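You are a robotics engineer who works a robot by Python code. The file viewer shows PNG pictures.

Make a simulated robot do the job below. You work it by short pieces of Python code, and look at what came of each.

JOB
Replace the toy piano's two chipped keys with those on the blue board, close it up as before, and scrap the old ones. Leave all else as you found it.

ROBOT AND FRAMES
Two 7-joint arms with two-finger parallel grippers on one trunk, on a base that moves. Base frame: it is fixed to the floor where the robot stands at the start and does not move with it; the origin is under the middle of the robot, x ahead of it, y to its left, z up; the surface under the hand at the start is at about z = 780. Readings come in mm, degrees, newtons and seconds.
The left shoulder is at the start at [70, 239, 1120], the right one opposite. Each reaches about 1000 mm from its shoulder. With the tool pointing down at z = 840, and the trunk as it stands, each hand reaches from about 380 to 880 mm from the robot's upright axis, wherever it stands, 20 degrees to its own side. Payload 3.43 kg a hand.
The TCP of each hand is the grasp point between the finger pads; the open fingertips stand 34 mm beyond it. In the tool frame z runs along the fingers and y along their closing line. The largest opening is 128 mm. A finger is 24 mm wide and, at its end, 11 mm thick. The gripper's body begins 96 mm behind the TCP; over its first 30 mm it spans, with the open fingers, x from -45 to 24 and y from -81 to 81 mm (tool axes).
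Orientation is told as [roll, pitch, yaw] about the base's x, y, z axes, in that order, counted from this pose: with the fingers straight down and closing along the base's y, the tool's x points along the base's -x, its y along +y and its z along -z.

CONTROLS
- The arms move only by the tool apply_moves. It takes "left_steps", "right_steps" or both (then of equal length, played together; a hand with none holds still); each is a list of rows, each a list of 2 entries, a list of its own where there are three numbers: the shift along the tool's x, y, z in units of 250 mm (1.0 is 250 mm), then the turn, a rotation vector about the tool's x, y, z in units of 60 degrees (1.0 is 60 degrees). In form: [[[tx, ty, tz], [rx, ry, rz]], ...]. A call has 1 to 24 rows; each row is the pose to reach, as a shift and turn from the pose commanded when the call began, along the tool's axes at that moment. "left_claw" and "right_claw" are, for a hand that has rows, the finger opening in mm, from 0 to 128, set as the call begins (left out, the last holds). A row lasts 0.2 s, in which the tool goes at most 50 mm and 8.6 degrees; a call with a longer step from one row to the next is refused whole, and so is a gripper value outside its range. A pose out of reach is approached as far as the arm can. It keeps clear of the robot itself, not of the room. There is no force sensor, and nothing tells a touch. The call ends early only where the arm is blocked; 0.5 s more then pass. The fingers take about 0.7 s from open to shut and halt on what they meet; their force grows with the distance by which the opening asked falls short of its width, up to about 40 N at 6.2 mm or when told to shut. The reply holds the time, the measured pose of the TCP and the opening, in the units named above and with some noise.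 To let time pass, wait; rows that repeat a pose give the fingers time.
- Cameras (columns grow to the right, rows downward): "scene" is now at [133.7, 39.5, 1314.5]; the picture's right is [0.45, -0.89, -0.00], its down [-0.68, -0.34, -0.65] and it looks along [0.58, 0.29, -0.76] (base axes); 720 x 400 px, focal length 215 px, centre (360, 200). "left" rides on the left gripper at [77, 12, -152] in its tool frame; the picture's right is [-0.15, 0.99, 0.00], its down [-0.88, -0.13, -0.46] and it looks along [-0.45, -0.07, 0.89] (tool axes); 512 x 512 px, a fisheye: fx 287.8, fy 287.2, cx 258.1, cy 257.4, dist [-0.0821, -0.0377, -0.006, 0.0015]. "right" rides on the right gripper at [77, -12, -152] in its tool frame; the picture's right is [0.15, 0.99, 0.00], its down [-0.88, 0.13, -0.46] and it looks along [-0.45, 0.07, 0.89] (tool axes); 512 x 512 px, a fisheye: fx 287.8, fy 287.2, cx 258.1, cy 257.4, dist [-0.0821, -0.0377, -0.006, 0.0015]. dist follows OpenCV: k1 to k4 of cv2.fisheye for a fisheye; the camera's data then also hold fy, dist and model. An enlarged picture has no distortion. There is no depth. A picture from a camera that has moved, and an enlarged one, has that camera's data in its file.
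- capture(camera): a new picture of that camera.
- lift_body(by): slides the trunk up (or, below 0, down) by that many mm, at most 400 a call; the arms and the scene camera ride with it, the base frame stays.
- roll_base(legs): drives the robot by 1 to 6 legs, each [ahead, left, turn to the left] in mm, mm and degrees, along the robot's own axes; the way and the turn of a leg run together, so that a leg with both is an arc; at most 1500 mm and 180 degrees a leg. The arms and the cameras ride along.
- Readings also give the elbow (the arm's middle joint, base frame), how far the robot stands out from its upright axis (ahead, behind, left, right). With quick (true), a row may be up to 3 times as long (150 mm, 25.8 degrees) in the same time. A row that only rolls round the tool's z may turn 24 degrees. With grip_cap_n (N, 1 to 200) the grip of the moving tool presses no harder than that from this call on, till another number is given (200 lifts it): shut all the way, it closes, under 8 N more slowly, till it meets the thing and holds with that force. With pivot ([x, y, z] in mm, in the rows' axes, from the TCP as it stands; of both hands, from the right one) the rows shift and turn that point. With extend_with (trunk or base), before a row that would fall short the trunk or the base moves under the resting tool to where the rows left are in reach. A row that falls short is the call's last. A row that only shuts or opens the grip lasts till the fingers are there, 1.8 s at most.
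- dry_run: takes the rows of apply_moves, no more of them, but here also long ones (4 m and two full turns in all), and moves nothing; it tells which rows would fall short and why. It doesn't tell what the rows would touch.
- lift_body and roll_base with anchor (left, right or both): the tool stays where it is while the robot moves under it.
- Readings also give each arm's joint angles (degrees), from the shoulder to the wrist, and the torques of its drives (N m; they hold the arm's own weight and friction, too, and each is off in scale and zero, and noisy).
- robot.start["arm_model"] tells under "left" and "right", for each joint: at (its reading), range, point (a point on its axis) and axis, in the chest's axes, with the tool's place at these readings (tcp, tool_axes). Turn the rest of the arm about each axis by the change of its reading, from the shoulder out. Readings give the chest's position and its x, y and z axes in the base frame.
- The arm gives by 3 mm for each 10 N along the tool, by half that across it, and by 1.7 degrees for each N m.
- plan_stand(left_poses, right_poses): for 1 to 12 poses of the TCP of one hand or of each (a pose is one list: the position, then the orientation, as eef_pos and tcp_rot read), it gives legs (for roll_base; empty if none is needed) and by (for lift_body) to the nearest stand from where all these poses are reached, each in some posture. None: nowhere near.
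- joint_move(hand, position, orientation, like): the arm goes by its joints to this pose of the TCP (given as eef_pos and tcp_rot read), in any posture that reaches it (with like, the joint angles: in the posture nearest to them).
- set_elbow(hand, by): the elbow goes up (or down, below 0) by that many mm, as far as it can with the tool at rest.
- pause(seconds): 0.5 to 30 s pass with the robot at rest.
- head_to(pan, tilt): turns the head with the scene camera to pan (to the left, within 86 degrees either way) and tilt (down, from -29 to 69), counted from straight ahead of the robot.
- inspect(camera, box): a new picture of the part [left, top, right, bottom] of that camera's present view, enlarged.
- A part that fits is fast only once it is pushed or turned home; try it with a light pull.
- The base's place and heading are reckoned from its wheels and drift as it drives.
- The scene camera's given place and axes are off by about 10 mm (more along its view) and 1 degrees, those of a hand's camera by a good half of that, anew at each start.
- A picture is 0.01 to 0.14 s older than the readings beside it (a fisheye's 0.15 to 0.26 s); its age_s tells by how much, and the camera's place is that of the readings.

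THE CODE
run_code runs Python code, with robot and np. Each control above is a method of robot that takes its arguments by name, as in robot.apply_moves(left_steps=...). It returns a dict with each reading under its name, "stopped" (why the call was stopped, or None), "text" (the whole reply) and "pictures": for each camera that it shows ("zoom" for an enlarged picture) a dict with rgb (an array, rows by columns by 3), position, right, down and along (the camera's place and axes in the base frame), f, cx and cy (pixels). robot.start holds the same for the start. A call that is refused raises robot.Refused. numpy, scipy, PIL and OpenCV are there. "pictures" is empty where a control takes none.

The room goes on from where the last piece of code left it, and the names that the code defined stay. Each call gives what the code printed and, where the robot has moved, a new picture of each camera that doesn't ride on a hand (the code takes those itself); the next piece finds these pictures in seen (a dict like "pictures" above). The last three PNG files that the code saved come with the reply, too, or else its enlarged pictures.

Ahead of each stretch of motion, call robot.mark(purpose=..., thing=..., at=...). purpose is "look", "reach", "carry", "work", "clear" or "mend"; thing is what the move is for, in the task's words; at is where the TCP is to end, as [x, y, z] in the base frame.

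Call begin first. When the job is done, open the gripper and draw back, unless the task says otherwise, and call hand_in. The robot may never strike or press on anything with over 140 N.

Request:
begin()

```text
The code runs in /workdir/runs/start0.
t: 0.0
left_eef_pos: [591.9, 451.9, 1071.3]
left_tcp_rot: [0.0, 0.2, 0.1]
left_finger_gap: 128.0
left_joint angles: [94.2, -14.3, 65.7, 90.2, -94.5, -115.3, -77.8]
left_joint torques: [26.54, 0.34, -11.72, -1.27, -0.22, -0.03, -0.49]
left_elbow: [489.3, 165.4, 1167.9]
right_eef_pos: [517.5, -76.7, 1133.4]
right_tcp_rot: [0.0, 0.1, -0.1]
right_finger_gap: 128.0
right_joint angles: [121.3, 25.8, -92.2, 102.7, -60.1, 94.8, -102.2]
right_joint torques: [23.28, -1.85, 9.93, -5.82, 0.04, -0.33, -0.4]
right_elbow: [409.6, -396.4, 1325.3]
trunk travel left (down, up): [-600.0, 340.0]
robot x, y, heading: [0.8, 3.0, -0.1]
stands out: [639.0, 299.0, 533.0, 460.0]
chest position: [5.1, -0.2, 1118.9]
chest axes: [[1.0, 0.0, -0.0045], [0.0, 1.0, 0.0], [0.0045, 0.0, 1.0]]
head pan, tilt: [26.9, 49.5]
at 0 s; pictures: scene
```

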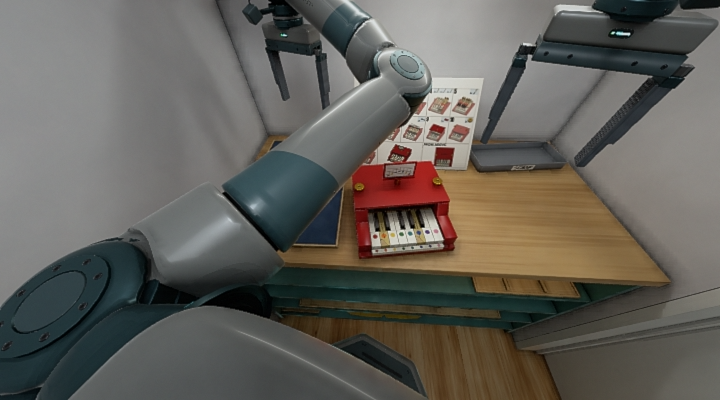

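```python
from PIL import Image
import json
def save(p,name,scale=1):
    im=Image.fromarray(p['rgb'])
    if scale!=1: im=im.resize((int(im.width*scale),int(im.height*scale)),Image.LANCZOS)
    im.save(name)
print(robot.start.keys())
print(robot.start['arm_model'])
r=robot.inspect(camera='scene',box=[340,150,470,270]); z1=r['pictures']['zoom']; save(z1,'z1.png')
print({k:v for k,v in z1.items() if k!='rgb'}, z1['rgb'].shape)
r=robot.capture(camera='left'); L0=r['pictures']['left']; save(L0,'l0.png',2)
print({k:v for k,v in L0.items() if k!='rgb'})
r=robot.capture(camera='right'); R0=r['pictures']['right']; save(R0,'r0.png',2)
print(r['text'])
```

```text
dict_keys(['stopped', 'text', 't', 'left_eef_pos', 'left_tcp_rot', 'left_finger_gap', 'left_joint angles', 'left_joint torques', 'left_elbow', 'right_eef_pos', 'right_tcp_rot', 'right_finger_gap', 'right_joint angles', 'right_joint torques', 'right_elbow', 'trunk travel left (down, up)', 'robot x, y, heading', 'stands out', 'chest position', 'chest axes', 'head pan, tilt', 'pictures', 'arm_model'])
{'left': {'at': [94.24, -14.28, 65.66, 90.21, -94.48, -115.27, -77.8], 'range': [[-66.0, 170.0], [-23.0, 147.0], [-147.0, 147.0], [2.0, 144.0], [-164.0, 164.0], [-115.0, 115.0], [-172.0, 172.0]], 'point': [[65.0, 163.3, 0.7], [65.0, 239.4, 0.7], [189.1, 207.7, 10.4], [485.1, 162.6, 47.2], [536.9, 249.8, 95.9], [580.0, 452.1, 193.9], [580.4, 452.1, 138.9]], 'axis': [[0.0, -1.0, 0.0], [-0.0785, 0.0, 0.9969], [-0.9661, 0.2467, -0.076], [-0.1728, -0.3995, 0.9003], [-0.1882, -0.8838, -0.4283], [0.9773, -0.2115, 0.0071], [-0.0072, 0.0, 1.0]], 'slides': [False, False, False, False, False, False, False], 'tcp': [581.7, 452.1, -42.1], 'tool_axes': [[-1.0, 0.0003, -0.0072], [0.0003, 1.0, 0.0], [0.0072, 0.0, -1.0]]}, 'right': {'at': [121.34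, 25.75, -92.22, 102.72, -60.14, 94.81, -102.24], 'range': [[-66.0, 170.0], [-23.0, 147.0], [-147.0, 147.0], [2.0, 144.0], [-164.0, 164.0], [-115.0, 115.0], [-172.0, 172.0]], 'point': [[65.0, -163.3, 0.7], [65.0, -239.5, 0.6], [163.5, -295.3, 61.3], [406.3, -396.2, 209.2], [456.4, -298.7, 234.8], [504.8, -75.9, 254.5], [505.2, -75.9, 199.5]], 'axis': [[0.0, -1.0, 0.0], [0.5239, 0.0, -0.8518], [0.7672, -0.4345, 0.4719], [-0.5092, 0.0348, 0.8599], [0.2116, 0.9736, 0.0859], [-0.977, 0.213, -0.0082], [0.0084, 0.0002, -1.0]], 'slides': [False, False, False, False, False, False, False], 'tcp': [506.8, -75.9, 18.5], 'tool_axes': [[-1.0, 0.001, -0.0084], [0.001, 1.0, 0.0002], [0.0084, 0.0002, -1.0]]}}
{'position': array([ 133.7,   39.5, 1314.5]), 'right': array([ 0.4528, -0.8916, -0.002 ]), 'down': array([-0.6813, -0.3445, -0.6459]), 'along': array([ 0.5752,  0.2938, -0.7634]), 'f': 715.9, 'cx': 210.0, 'cy': 166.7, 'age_s': 0.055} (400, 720, 3)
{'position': array([ 514.4,  463.2, 1225.8]), 'right': array([ 1.472e-01,  9.891e-01, -5.000e-04]), 'down': array([ 0.8812, -0.1308,  0.4542]), 'along': array([ 0.4492, -0.0673, -0.8909]), 'f': 287.8, 'cx': 258.1, 'cy': 257.4, 'fy': 287.2, 'dist': array([-0.0821, -0.0377, -0.006 ,  0.0015]), 'model': 'fisheye', 'age_s': 0.195}
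taken
at 0 s; pictures: z1.png, l0.png, r0.png
```

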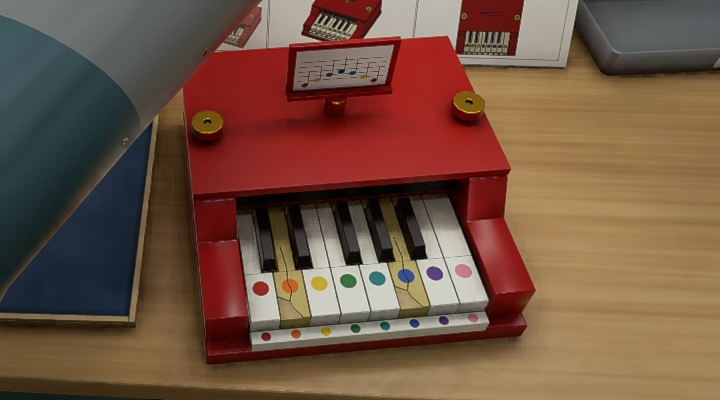

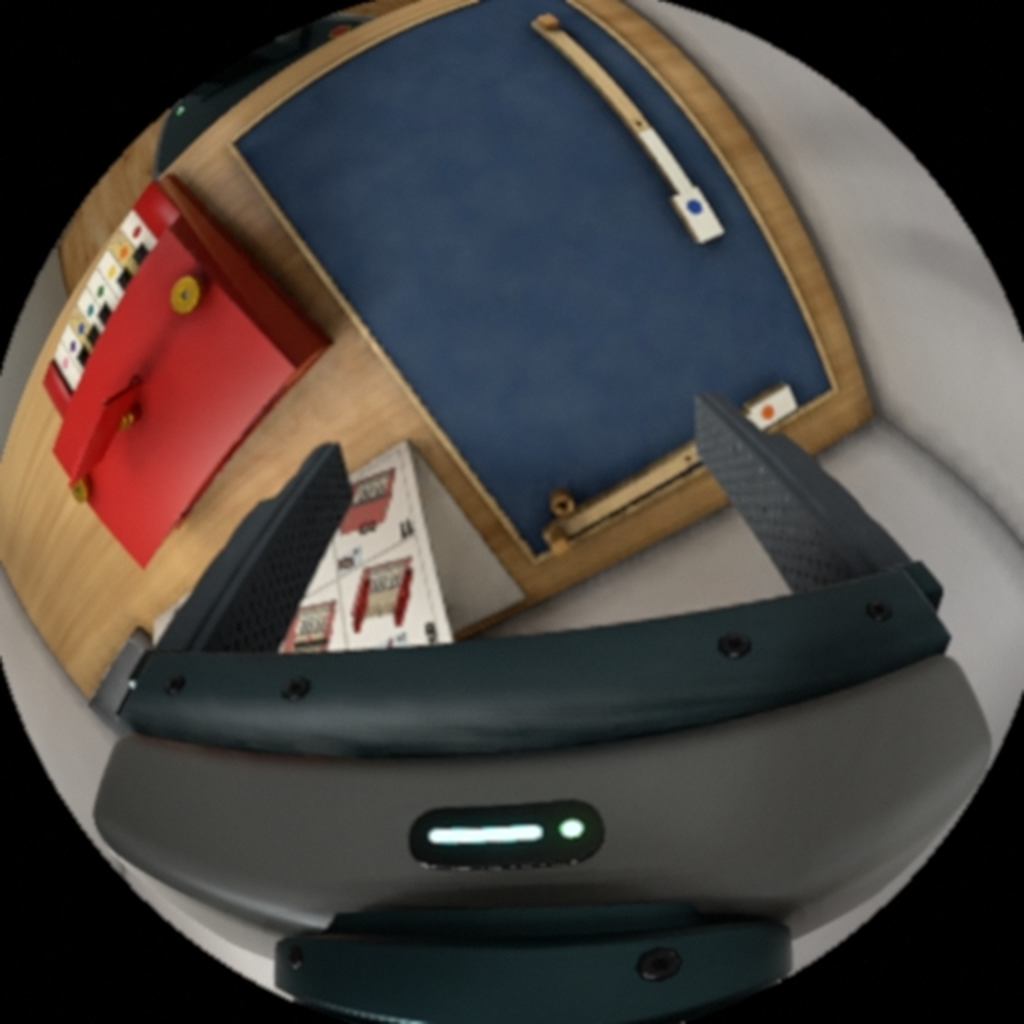

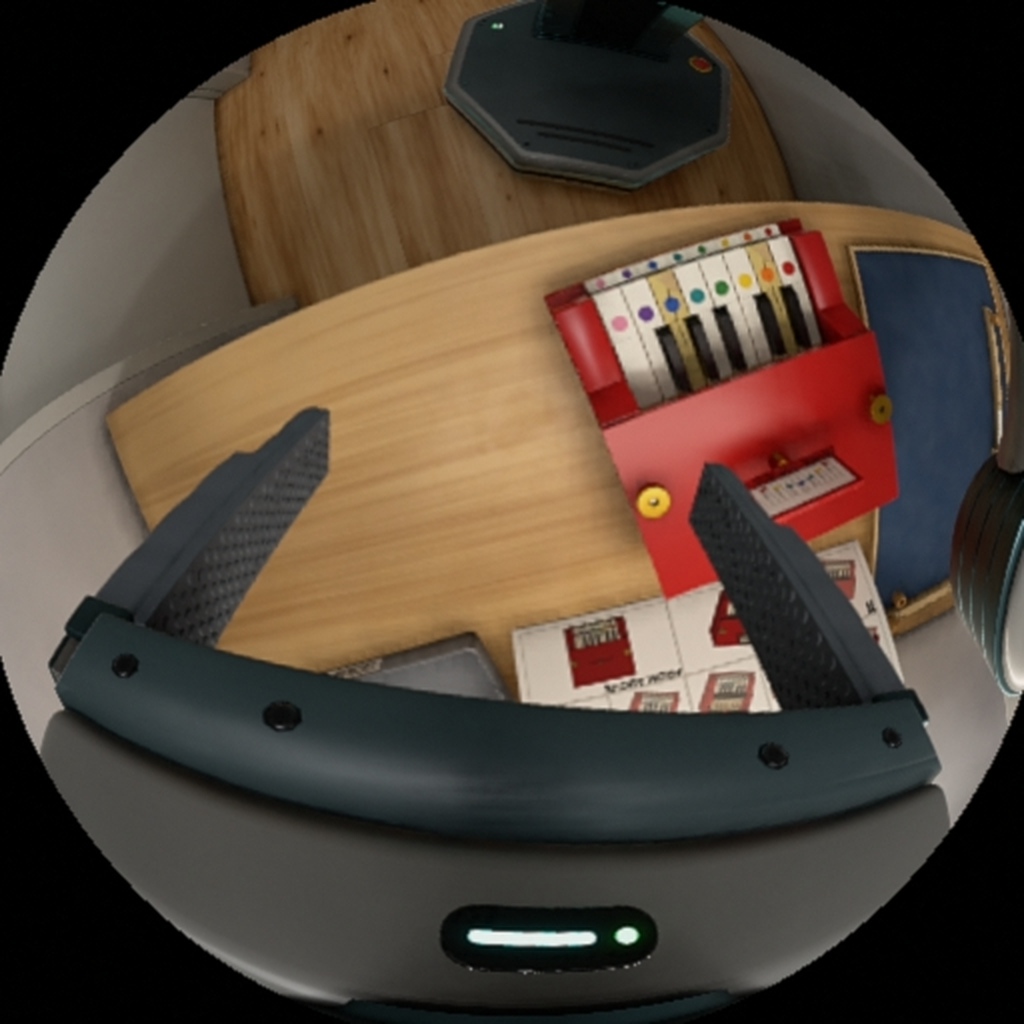

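```python
r=robot.inspect(camera='scene',box=[350,70,490,175]); save(r['pictures']['zoom'],'z1.png',2)
r=robot.inspect(camera='scene',box=[420,75,490,125]); save(r['pictures']['zoom'],'z2.png',2)
r=robot.inspect(camera='scene',box=[460,120,590,190]); save(r['pictures']['zoom'],'z3.png',1)
```

```text
at 0 s; pictures: z1.png, z2.png, z3.png
```

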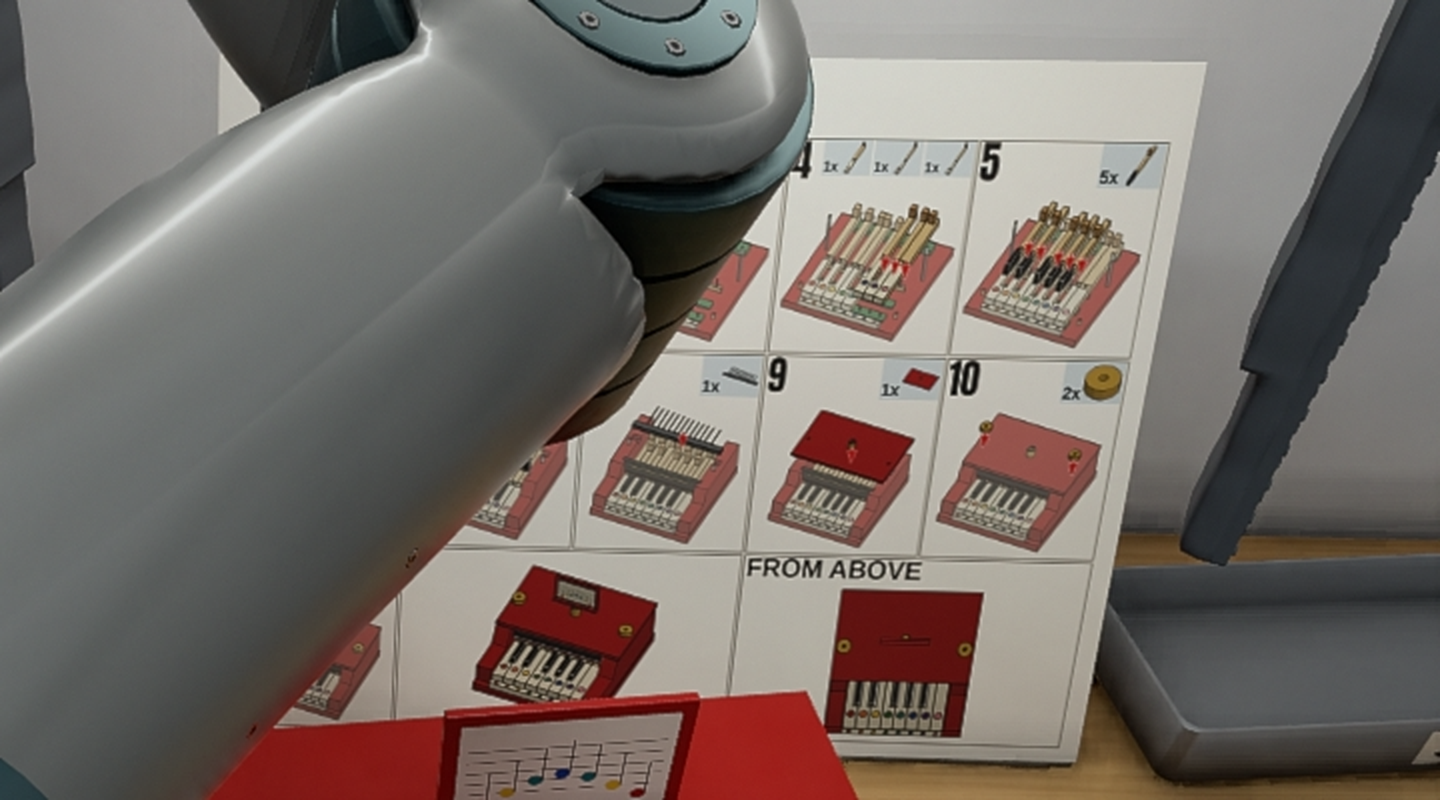

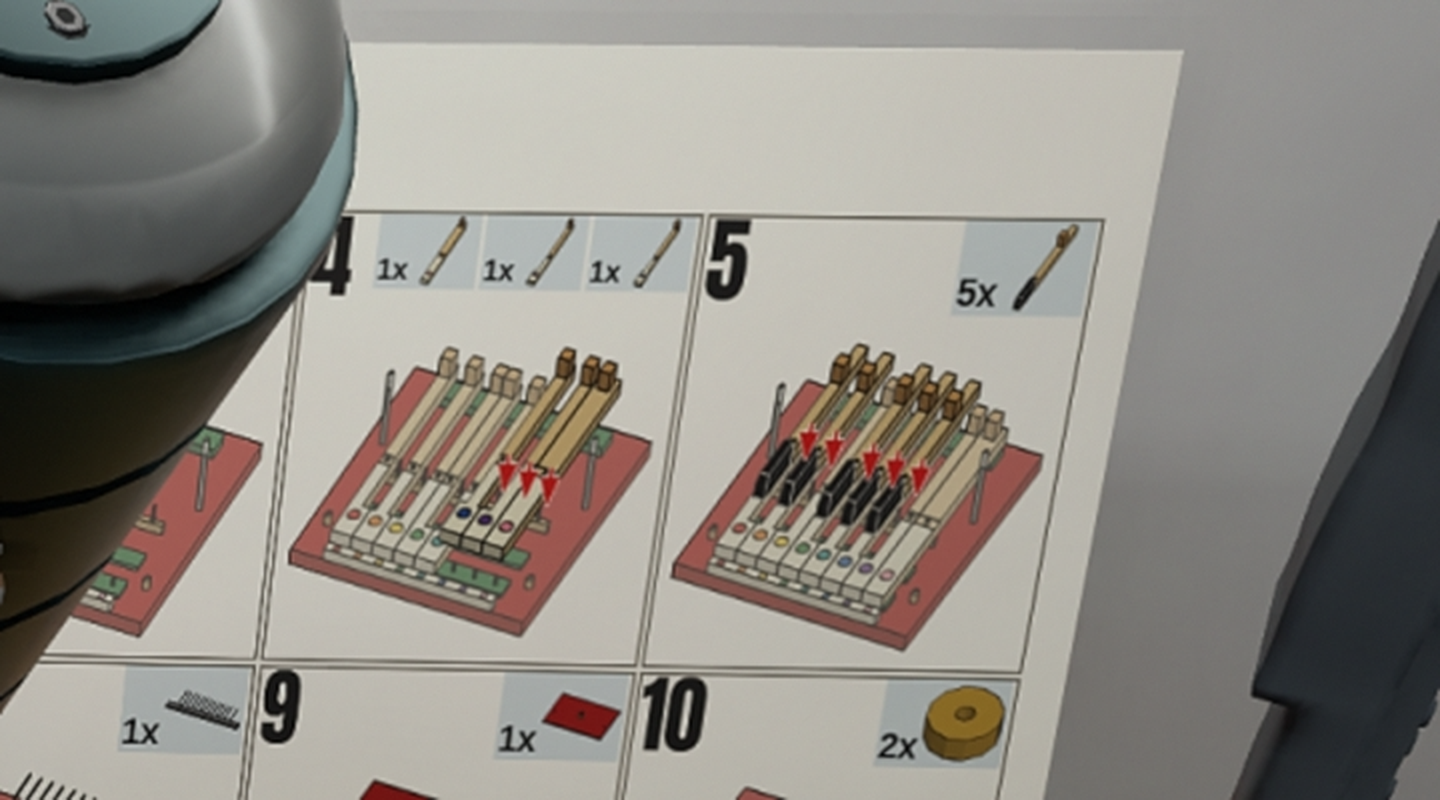

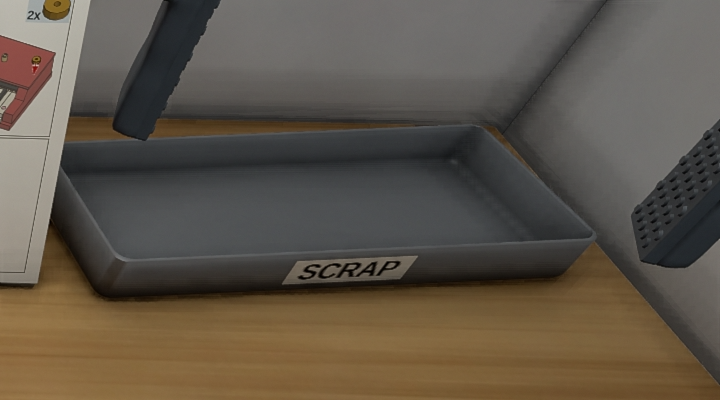

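```python
r=robot.inspect(camera='left',box=[130,210,250,330]); save(r['pictures']['zoom'],'z1.png',2)
r=robot.inspect(camera='left',box=[250,170,430,300]); save(r['pictures']['zoom'],'z2.png',2)
r=robot.inspect(camera='right',box=[260,100,460,300]); save(r['pictures']['zoom'],'z3.png',2)
```

```text
at 0 s; pictures: z1.png, z2.png, z3.png
```

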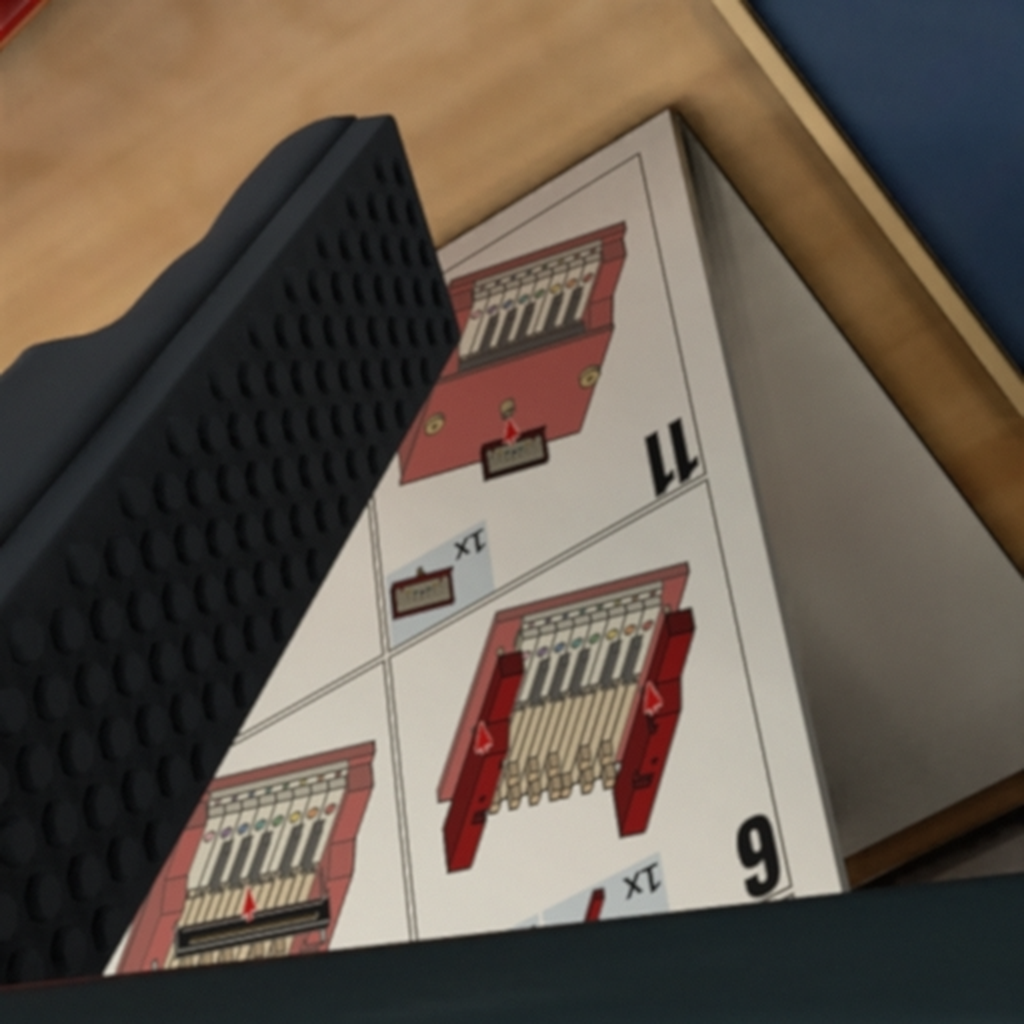

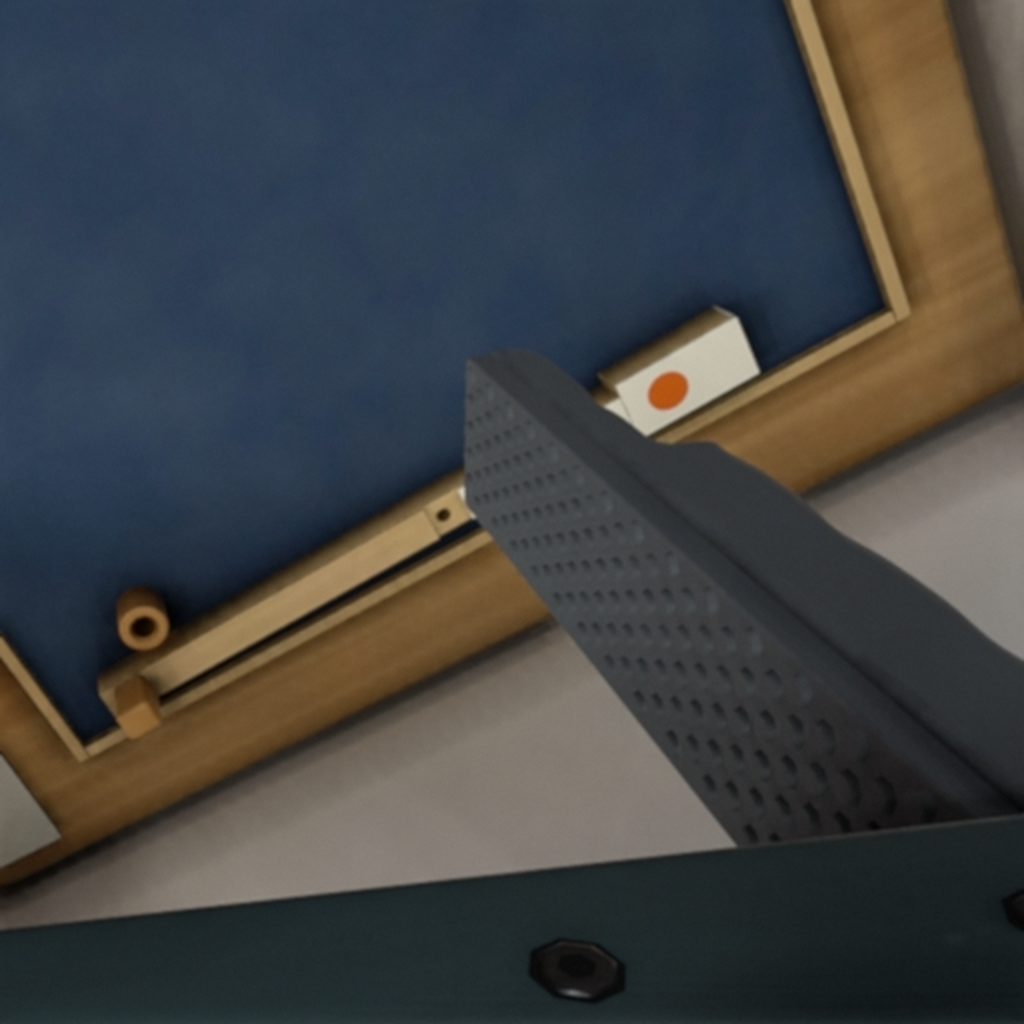

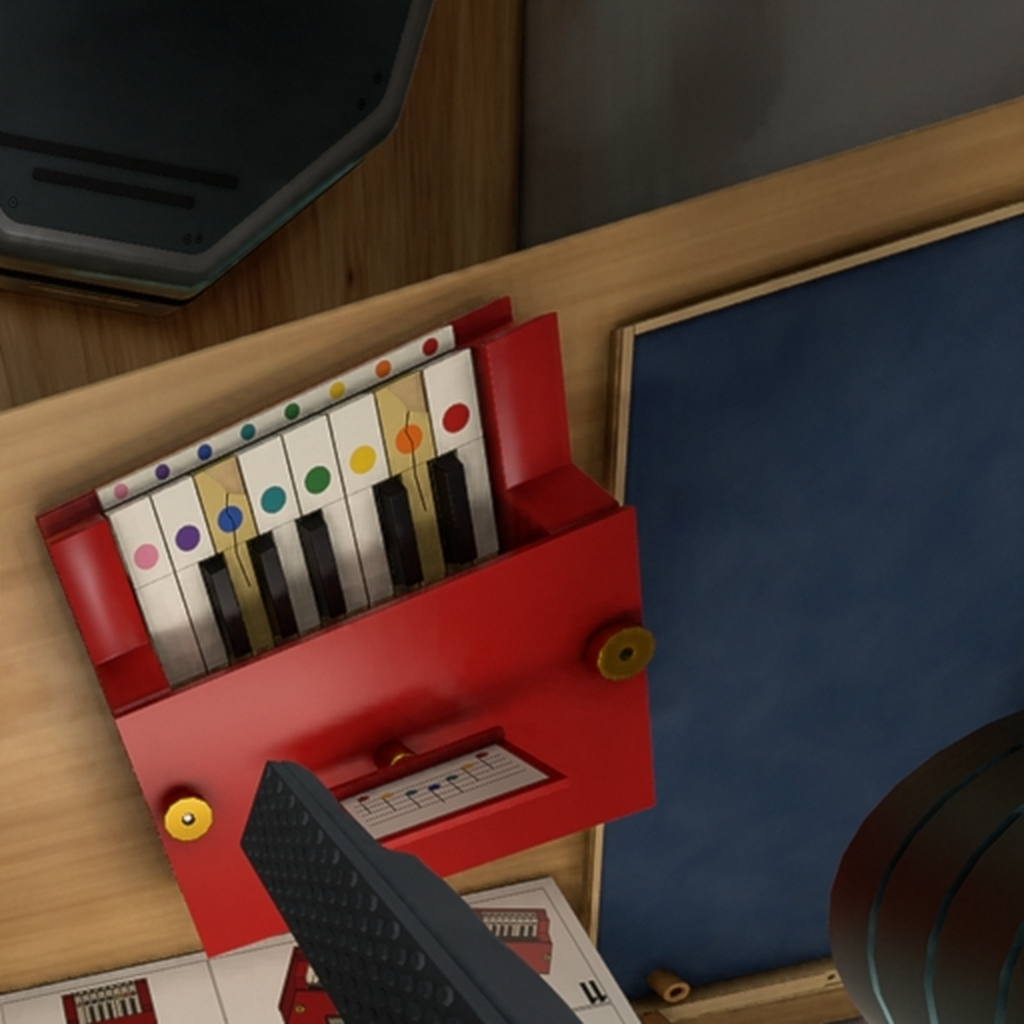

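```python
import cv2
from scipy.spatial.transform import Rotation as Rot
def ray(p,u,v):
    if p.get('model')=='fisheye':
        K=np.array([[p['f'],0,p['cx']],[0,p['fy'],p['cy']],[0,0,1.]])
        x,y=(u-p['cx'])/p['f'],(v-p['cy'])/p['fy']
        td=np.hypot(x,y); th=td; k=p['dist']
        for _ in range(30):
            f=th*(1+k[0]*th**2+k[1]*th**4+k[2]*th**6+k[3]*th**8)-td
            df=1+3*k[0]*th**2+5*k[1]*th**4+7*k[2]*th**6+9*k[3]*th**8
            th-=f/df
        s=np.sin(th)/max(td,1e-9); d=np.array([x*s,y*s,np.cos(th)])
    else:
        d=np.array([(u-p['cx'])/p['f'],(v-p['cy'])/p.get('fy',p['f']),1.])
    w=d[0]*np.array(p['right'])+d[1]*np.array(p['down'])+d[2]*np.array(p['along'])
    return np.array(p['position'],float),w/np.linalg.norm(w)
def onz(p,u,v,z):
    o,d=ray(p,u,v); return o+d*(z-o[2])/d[2]
def tri(*obs):
    A=np.zeros((3,3));b=np.zeros(3);rs=[]
    for p,u,v in obs:
        o,d=ray(p,u,v);M=np.eye(3)-np.outer(d,d);A+=M;b+=M@o;rs.append((o,M))
    X=np.linalg.solve(A,b)
    return X,[round(float(np.linalg.norm(M@(X-o))),1) for o,M in rs]
def proj(p,X):
    d=np.array(X,float)-p['position']; c=np.array([d@p['right'],d@p['down'],d@p['along']])
    if p.get('model')=='fisheye':
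        r=np.hypot(c[0],c[1]);th=np.arctan2(r,c[2]);k=p['dist']
        td=th*(1+k[0]*th**2+k[1]*th**4+k[2]*th**6+k[3]*th**8)
        return np.array([p['cx']+p['f']*td*c[0]/r,p['cy']+p['fy']*td*c[1]/r])
    return np.array([p['cx']+p['f']*c[0]/c[2],p['cy']+p.get('fy',p['f'])*c[1]/c[2]])
np.set_printoptions(precision=1,suppress=True)
S0=robot.start['pictures']['scene']
ZR=r['pictures']['zoom']
print({k:v for k,v in ZR.items() if k!='rgb'},ZR['rgb'].shape)
print('nutL',tri((z1,207,122),(ZR,627/2,653/2),(L0,185/2,294/2)))
print('nutR',tri((z1,469,102),(ZR,188/2,819/2),(L0,80/2,492/2)))
print('lid FL',tri((z1,193,193),(ZR,635/2,507/2),(L0,176/2,226/2)))
print('lid FR',tri((z1,509,171),(ZR,115/2,716/2),(L0,53/2,452/2)))
print('lid BL',tri((ZR,654/2,805/2),(L0,297/2,368/2)))
print('lid BR',tri((z1,448,37),(ZR,208/2,954/2),(L0,145/2,567/2)))
print('red dot',tri((z1,261,288),(ZR,456/2,417/2),(L0,137/2,231/2)))
print('pink dot',tri((z1,463,270),(ZR,146/2,556/2),(L0,66/2,363/2)))
print('board FR',tri((z1,135,322),(ZR,622/2,328/2),(L0,233/2,146/2)))
for n,(u,v) in dict(bBR=(535,562),bBL=(838,392),bluedot=(694,206),bluetail=(545,22),odot=(768,411),otail=(556,540),sock=(563,503)).items():
    print(n,onz(L0,u/2,v/2,790),onz(L0,u/2,v/2,805))
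for n,(u,v) in dict(tFR=(670,283),tBR=(552,142),tF=(290,265),tBL=(267,137),trayFL=(481,171),trayFR=(563,167)).items():
    print(n,onz(S0,u,v,780))
```

```text
{'position': array([ 438.9,  -85.6, 1286.6]), 'right': array([-0.1,  1. , -0. ]), 'down': array([0.9, 0.1, 0.5]), 'along': array([ 0.4,  0.1, -0.9]), 'f': 393.9, 'cx': -2.9, 'cy': 417.8, 'age_s': 0.201} (512, 512, 3)
nutL (array([488.8, 235. , 893. ]), [10.3, 5.4, 7.8])
nutR (array([609.4,  45.9, 890.4]), [6.1, 3.9, 7.2])
lid FL (array([427.4, 218.9, 875.1]), [13.0, 5.2, 9.4])
lid FR (array([562.4,  -2.7, 876. ]), [5.2, 2.3, 6.1])
lid BL (array([565.9, 311.2, 880.3]), [4.2, 4.2])
lid BR (array([703.7,  86. , 875.6]), [7.2, 6.1, 9.5])
red dot (array([397.6, 142.3, 833.1]), [10.7, 2.5, 9.2])
pink dot (array([484.3,   4.6, 831.9]), [7.9, 1.6, 8.9])
board FR (array([346.1, 231.9, 790.6]), [13.7, 6.2, 9.0])
bBR [783.3 439.9 790. ] [774.1 440.7 805. ]
bBL [653.7 735.1 790. ] [648.9 725.7 805. ]
bluedot [487.9 606.4 790. ] [488.8 601.4 805. ]
bluetail [283.3 521.5 790. ] [291.2 519.5 805. ]
odot [667. 658. 790.] [661.8 651.3 805. ]
otail [763.7 461.  790. ] [755.1 461.  805. ]
sock [728.9 471.  790. ] [721.5 470.7 805. ]
tFR [ 641.7 -553.   780. ]
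tBR [1186.7 -331.6  780. ]
tF [257.2 307.3 780. ]
tBL [673.7 767.8 780. ]
trayFL [861.5 -88.3 780. ]
trayFR [1022.7 -358.4  780. ]
at 0 s; pictures: none, as the robot has not moved
```

```python
def T25(P,a=25):
    a=np.radians(a);P=np.array(P,float);return np.array([P[0]*np.cos(a)+P[1]*np.sin(a),-P[0]*np.sin(a)+P[1]*np.cos(a),P[2]])
for n,p,u,v,z in [('wallL',R0,795/2,200/2,0),('wallL',R0,760/2,100/2,0),('wallR',R0,215/2,100/2,0),('wallR',R0,250/2,300/2,0),
   ('tBL',L0,875/2,420/2,780),('tL',L0,700/2,60/2,780),('tFR',R0,106/2,413/2,780),('tF',R0,650/2,203/2,780),('tB',L0,600/2,595/2,780),
   ('posterFL',L0,408/2,440/2,780),('posterBL',L0,525/2,597/2,780),('posterFR',R0,513/2,629/2,780),('trayFL',R0,473/2,634/2,815),
   ('base',R0,635/2,187/2,250),('base',R0,520/2,170/2,250),('base',R0,445/2,90/2,250),('base',R0,728/2,140/2,250),
   ('cab',S0,430,320,0),('cab',S0,512,332,0)]:
    P=onz(p,u,v,z);print(n,P,T25(P))
print('poster top R',tri((S0,484,78),)if 0 else ray(S0,484,78))
AM=robot.start['arm_model']
def fk(hand,q,chest=None,axes=None):
    m=AM[hand];R=np.eye(3);t=np.zeros(3);pts=[]
    for i in range(7):
        p=np.array(m['point'][i]);a=np.array(m['axis'][i]);a=a/np.linalg.norm(a)
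        pts.append(R@p+t)
        Ri=Rot.from_rotvec(a*np.radians(q[i]-m['at'][i])).as_matrix()
        t=R@(p-Ri@p)+t;R=R@Ri
    tcp=R@np.array(m['tcp'])+t;Rt=R@np.array(m['tool_axes']).T
    c=np.array(chest if chest is not None else robot.start['chest position']);A=np.array(axes if axes is not None else robot.start['chest axes']).T
    return A@tcp+c,A@Rt,np.array([A@p+c for p in pts])
print(fk('left',robot.start['left_joint angles']))
print(fk('right',robot.start['right_joint angles']))
r=robot.inspect(camera='scene',box=[240,60,420,160]); save(r['pictures']['zoom'],'z1.png',1)
r=robot.inspect(camera='scene',box=[240,240,700,400]); save(r['pictures']['zoom'],'z2.png',2)
```

```text
wallL [122.1 563.2  -0. ] [348.7 458.8  -0. ]
wallL [-173.9  449.1    0. ] [ 32.2 480.5   0. ]
wallR [  -74.9 -1009.2     0. ] [-494.4 -883.1    0. ]
wallR [ 598.7 -720.5    0. ] [ 238.1 -906.     0. ]
tBL [687.6 792.  780. ] [957.9 427.2 780. ]
tL [322.9 652.9 780. ] [568.6 455.3 780. ]
tFR [ 630.  -556.3  780. ] [ 335.9 -770.4  780. ]
tF [370.4  23.5 780. ] [ 345.6 -135.2  780. ]
tB [836.  495.9 780. ] [967.2  96.1 780. ]
posterFL [656.7 350.7 780. ] [743.4  40.4 780. ]
posterBL [827.  424.9 780. ] [929.1  35.6 780. ]
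posterFR [837.4 -31.3 780. ] [ 745.7 -382.3  780. ]
trayFL [823.1 -75.7 815. ] [ 714.  -416.5  815. ]
base [272.8 105.7 250. ] [291.9 -19.5 250. ]
base [ 280.4 -103.   250. ] [ 210.6 -211.8  250. ]
base [ 108.3 -267.8  250. ] [ -15.  -288.5  250. ]
base [101.2 275.4 250. ] [208.1 206.8 250. ]
cab [ 533.5 -181.6    0. ] [ 406.8 -390.1    0. ]
cab [ 673.4 -581.5    0. ] [ 364.5 -811.6    0. ]
poster top R (array([ 133.7,   39.5, 1314.5]), array([ 1. , -0. , -0.3]))
(array([ 586.6,  451.5, 1073.6]), array([[-1.,  0.,  0.],
       [ 0.,  1., -0.],
       [-0., -0., -1.]]), array([[  70.1,  163.1, 1119.3],
       [  70.1,  239.2, 1119.3],
       [ 194.2,  207.5, 1128.4],
       [ 490.4,  162.3, 1163.6],
       [ 542.5,  249.5, 1212. ],
       [ 586.3,  451.8, 1309.6],
       [ 586.4,  451.7, 1254.6]]))
(array([ 512. ,  -76.3, 1135.1]), array([[-1.,  0.,  0.],
       [ 0.,  1.,  0.],
       [-0.,  0., -1.]]), array([[  70.1, -163.5, 1119.3],
       [  70.1, -239.7, 1119.2],
       [ 168.9, -295.6, 1179.4],
       [ 412.4, -396.7, 1326. ],
       [ 462.7, -299.3, 1351.4],
       [ 511.4,  -76.6, 1371.1],
       [ 511.5,  -76.5, 1316.1]]))
at 0 s; pictures: z1.png, z2.png
```

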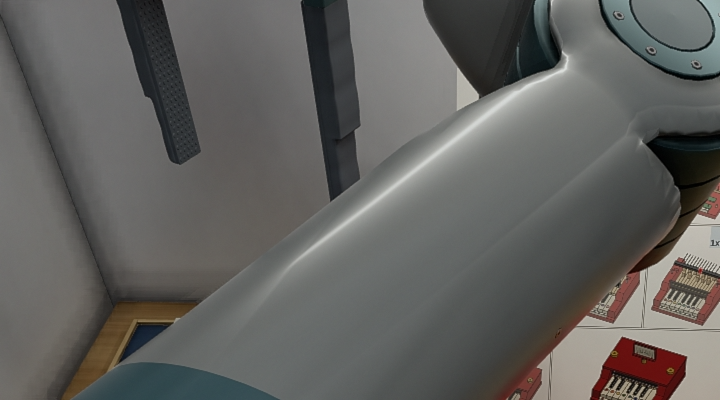

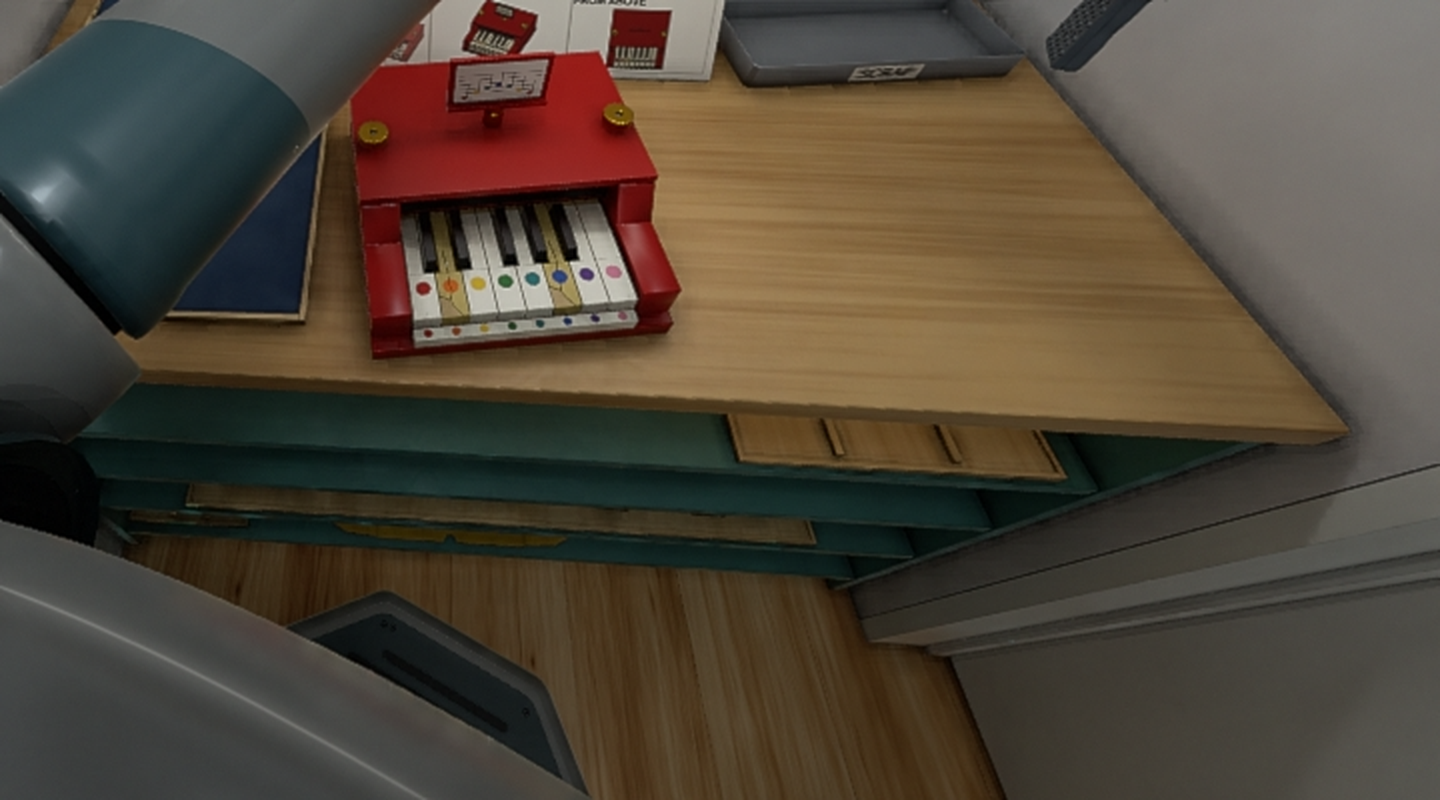

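```python
robot.mark(purpose='look',thing='assembly guide behind the toy piano',at=[592,452,1071])
r=robot.set_elbow(hand='left',by=230); print(r['text'])
r=robot.inspect(camera='scene',box=[340,70,490,175]); save(r['pictures']['zoom'],'z1.png',2)
```

```text
t: 2.4
left_eef_pos: [592.1, 451.9, 1071.0]
left_tcp_rot: [0.0, 0.2, 0.1]
left_finger_gap: 128.0
left_joint angles: [133.6, -10.1, 126.1, 90.1, -135.8, -70.6, -57.5]
left_joint torques: [24.37, -0.83, -7.66, -4.5, -0.27, 0.02, -0.39]
left_elbow: [390.0, 188.6, 1400.2]
right_eef_pos: [517.7, -76.7, 1132.9]
right_tcp_rot: [0.0, 0.2, -0.1]
right_finger_gap: 128.0
right_joint angles: [121.3, 25.7, -92.2, 102.6, -60.1, 94.9, -102.3]
right_joint torques: [23.76, -2.41, 10.35, -5.63, 0.16, -0.24, -0.38]
right_elbow: [414.6, -399.0, 1326.3]
trunk travel left (down, up): [-600.0, 340.0]
robot x, y, heading: [0.8, 3.0, -0.1]
stands out: [647.0, 299.0, 533.0, 460.0]
chest position: [4.9, -0.1, 1118.6]
chest axes: [[1.0, -0.0001, -0.0043], [0.0001, 1.0, -0.0001], [0.0043, 0.0001, 1.0]]
head pan, tilt: [26.9, 49.5]
at 2 s; pictures: scene, z1.png
```

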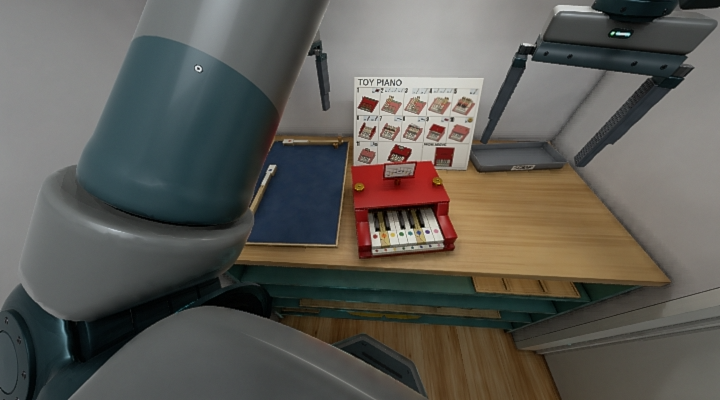

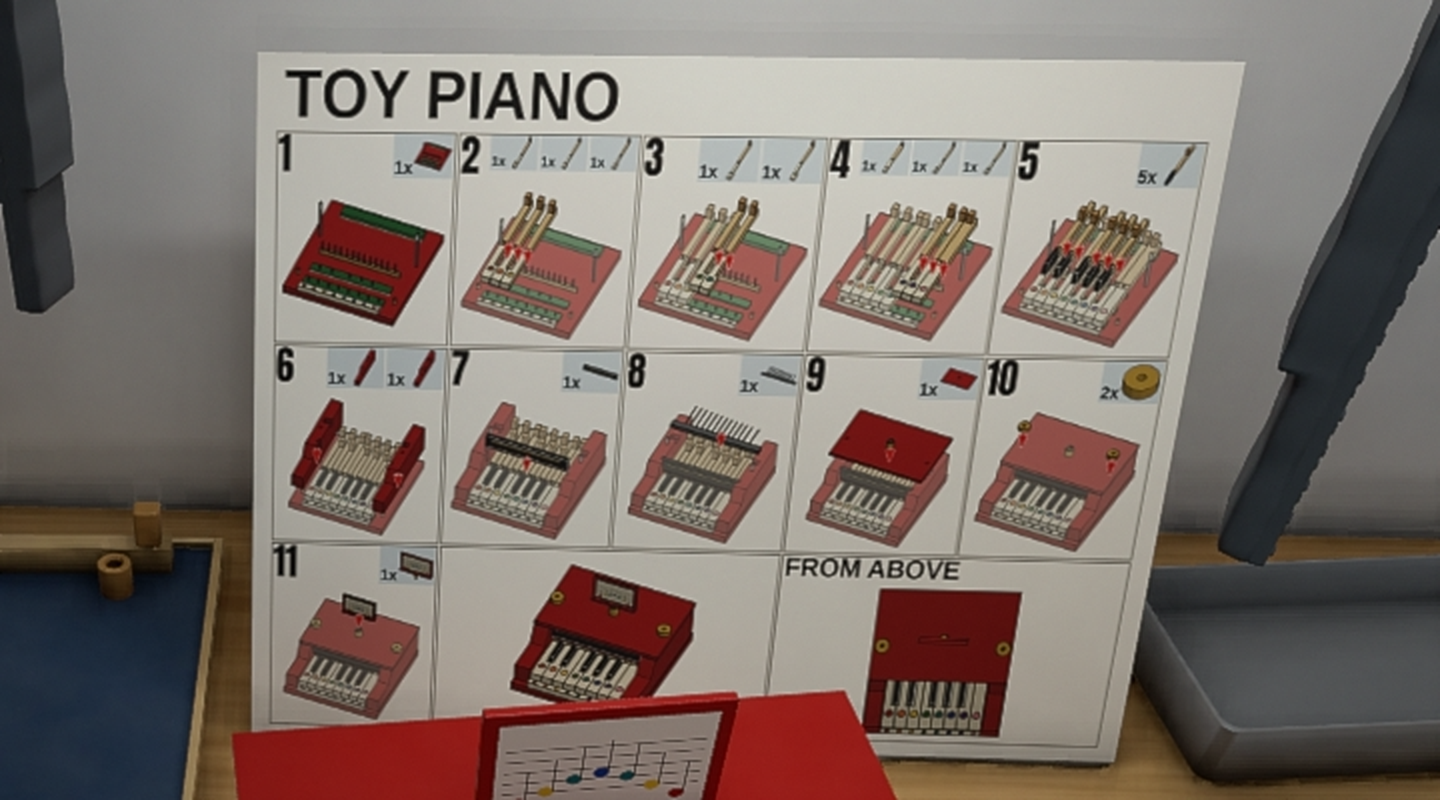

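```python
def zoom(cam,box,name,scale=1):
    r=robot.inspect(camera=cam,box=[float(b) for b in box]); p=r['pictures']['zoom']; 
    if name: save(p,name,scale)
    return p
def zoomcrop(cam,box,name,out=1400):
    p=zoom(cam,box,None); 
    im=Image.fromarray(p['rgb']); s=out/im.width
    im.resize((int(im.width*s),int(im.height*s)),Image.BICUBIC).save(name); return p
zoomcrop('scene',[355,86,411,117],'z1.png')
zoomcrop('scene',[355,114,411,145],'z2.png')
zoomcrop('scene',[400,114,456,145],'z3.png')
```

```text
at 2 s; pictures: z1.png, z2.png, z3.png
```

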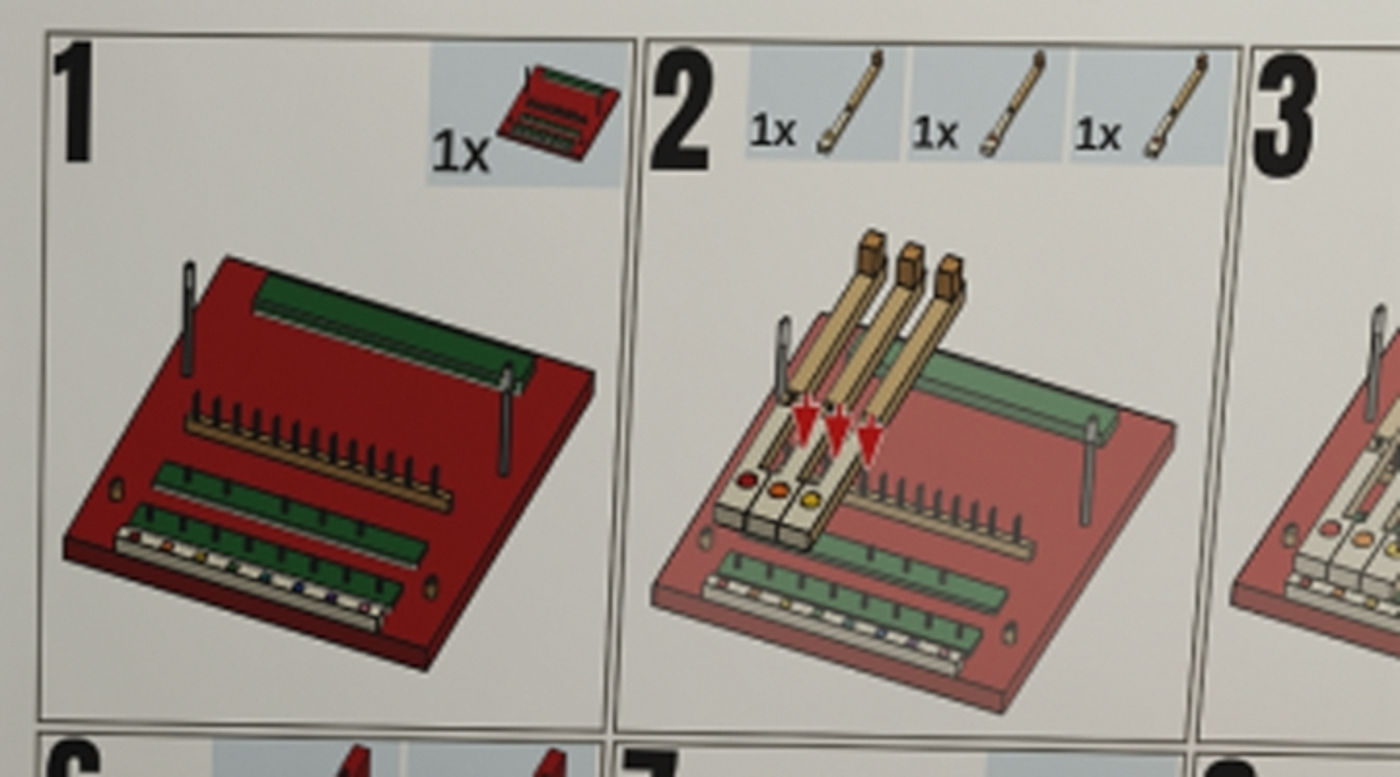

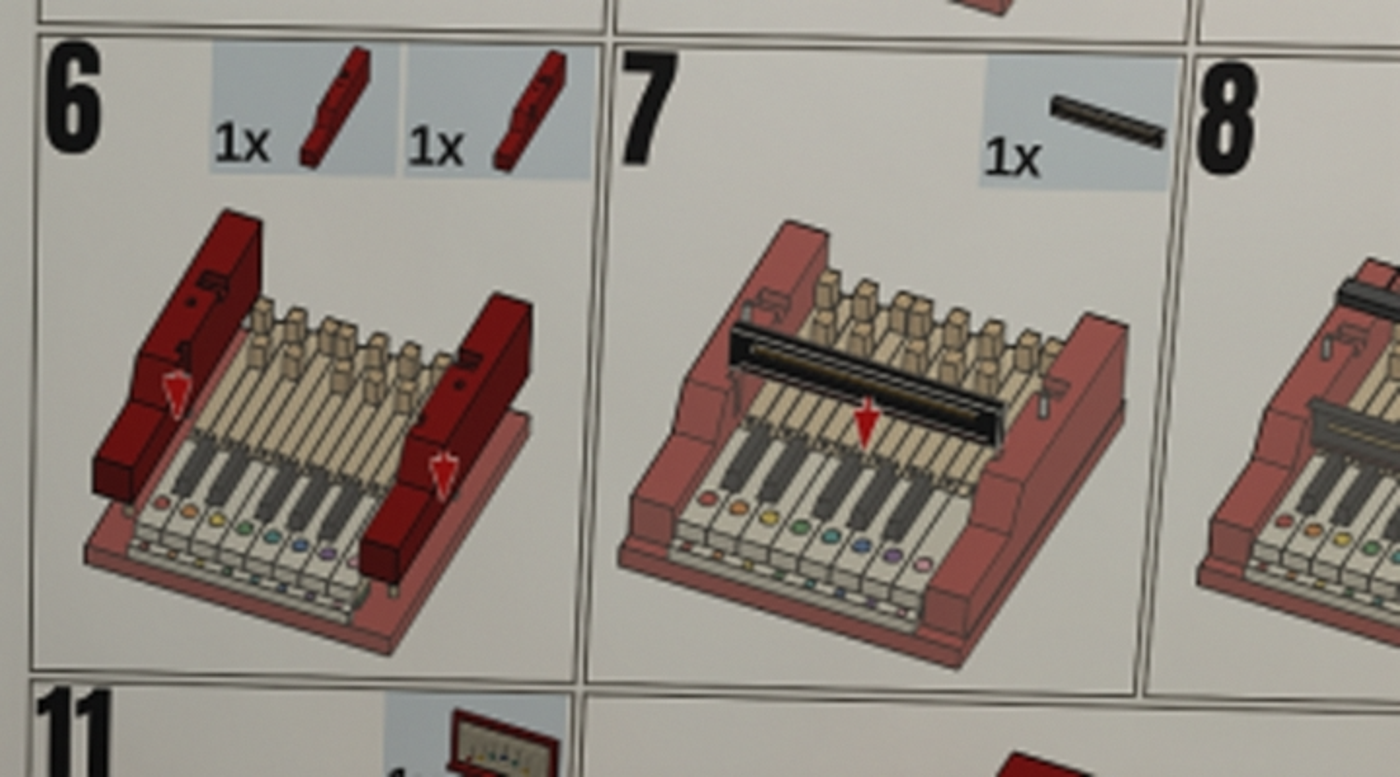

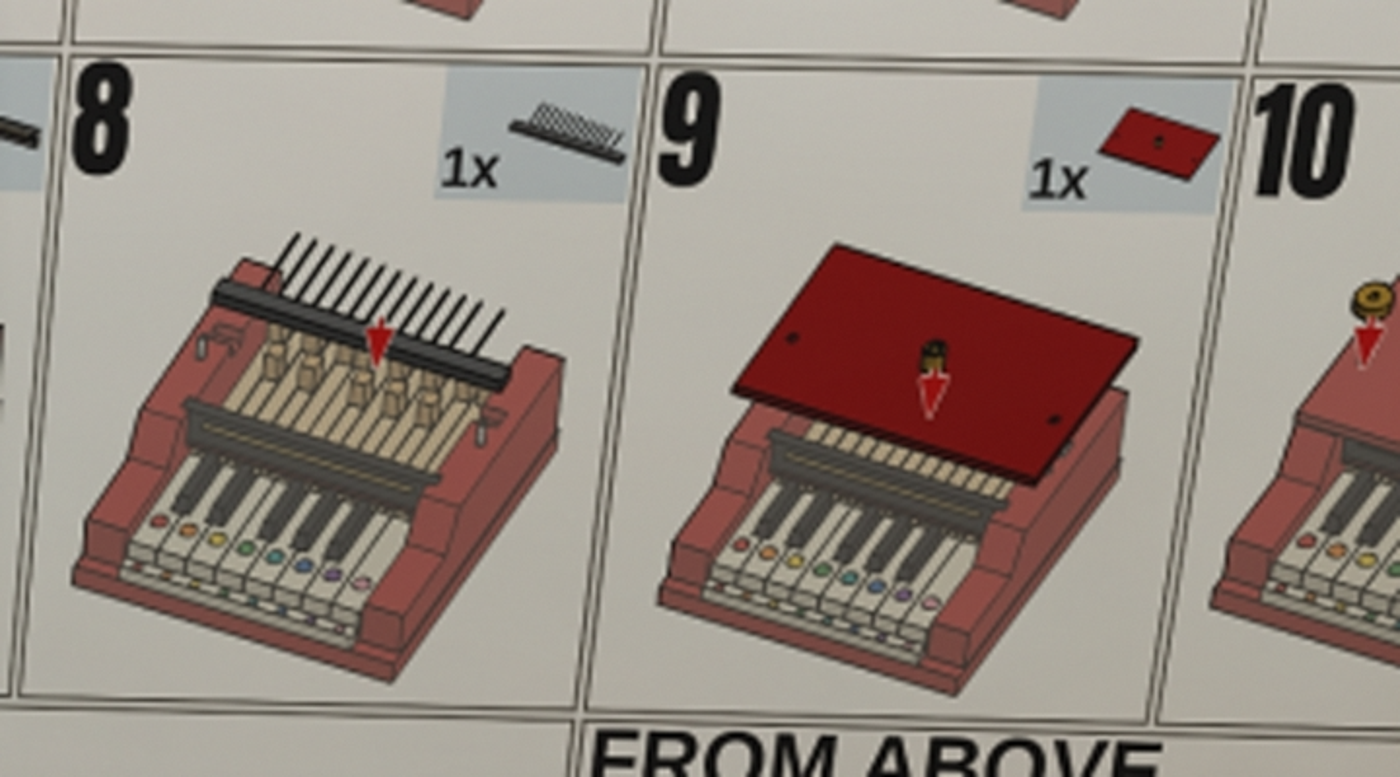

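```python
SA=zoomcrop('scene',[345,150,465,217],'z1.png')
SB=zoomcrop('scene',[345,195,465,262],'z2.png')
SC=zoomcrop('scene',[235,132,355,222],'z3.png')
```

```text
at 2 s; pictures: z1.png, z2.png, z3.png
```

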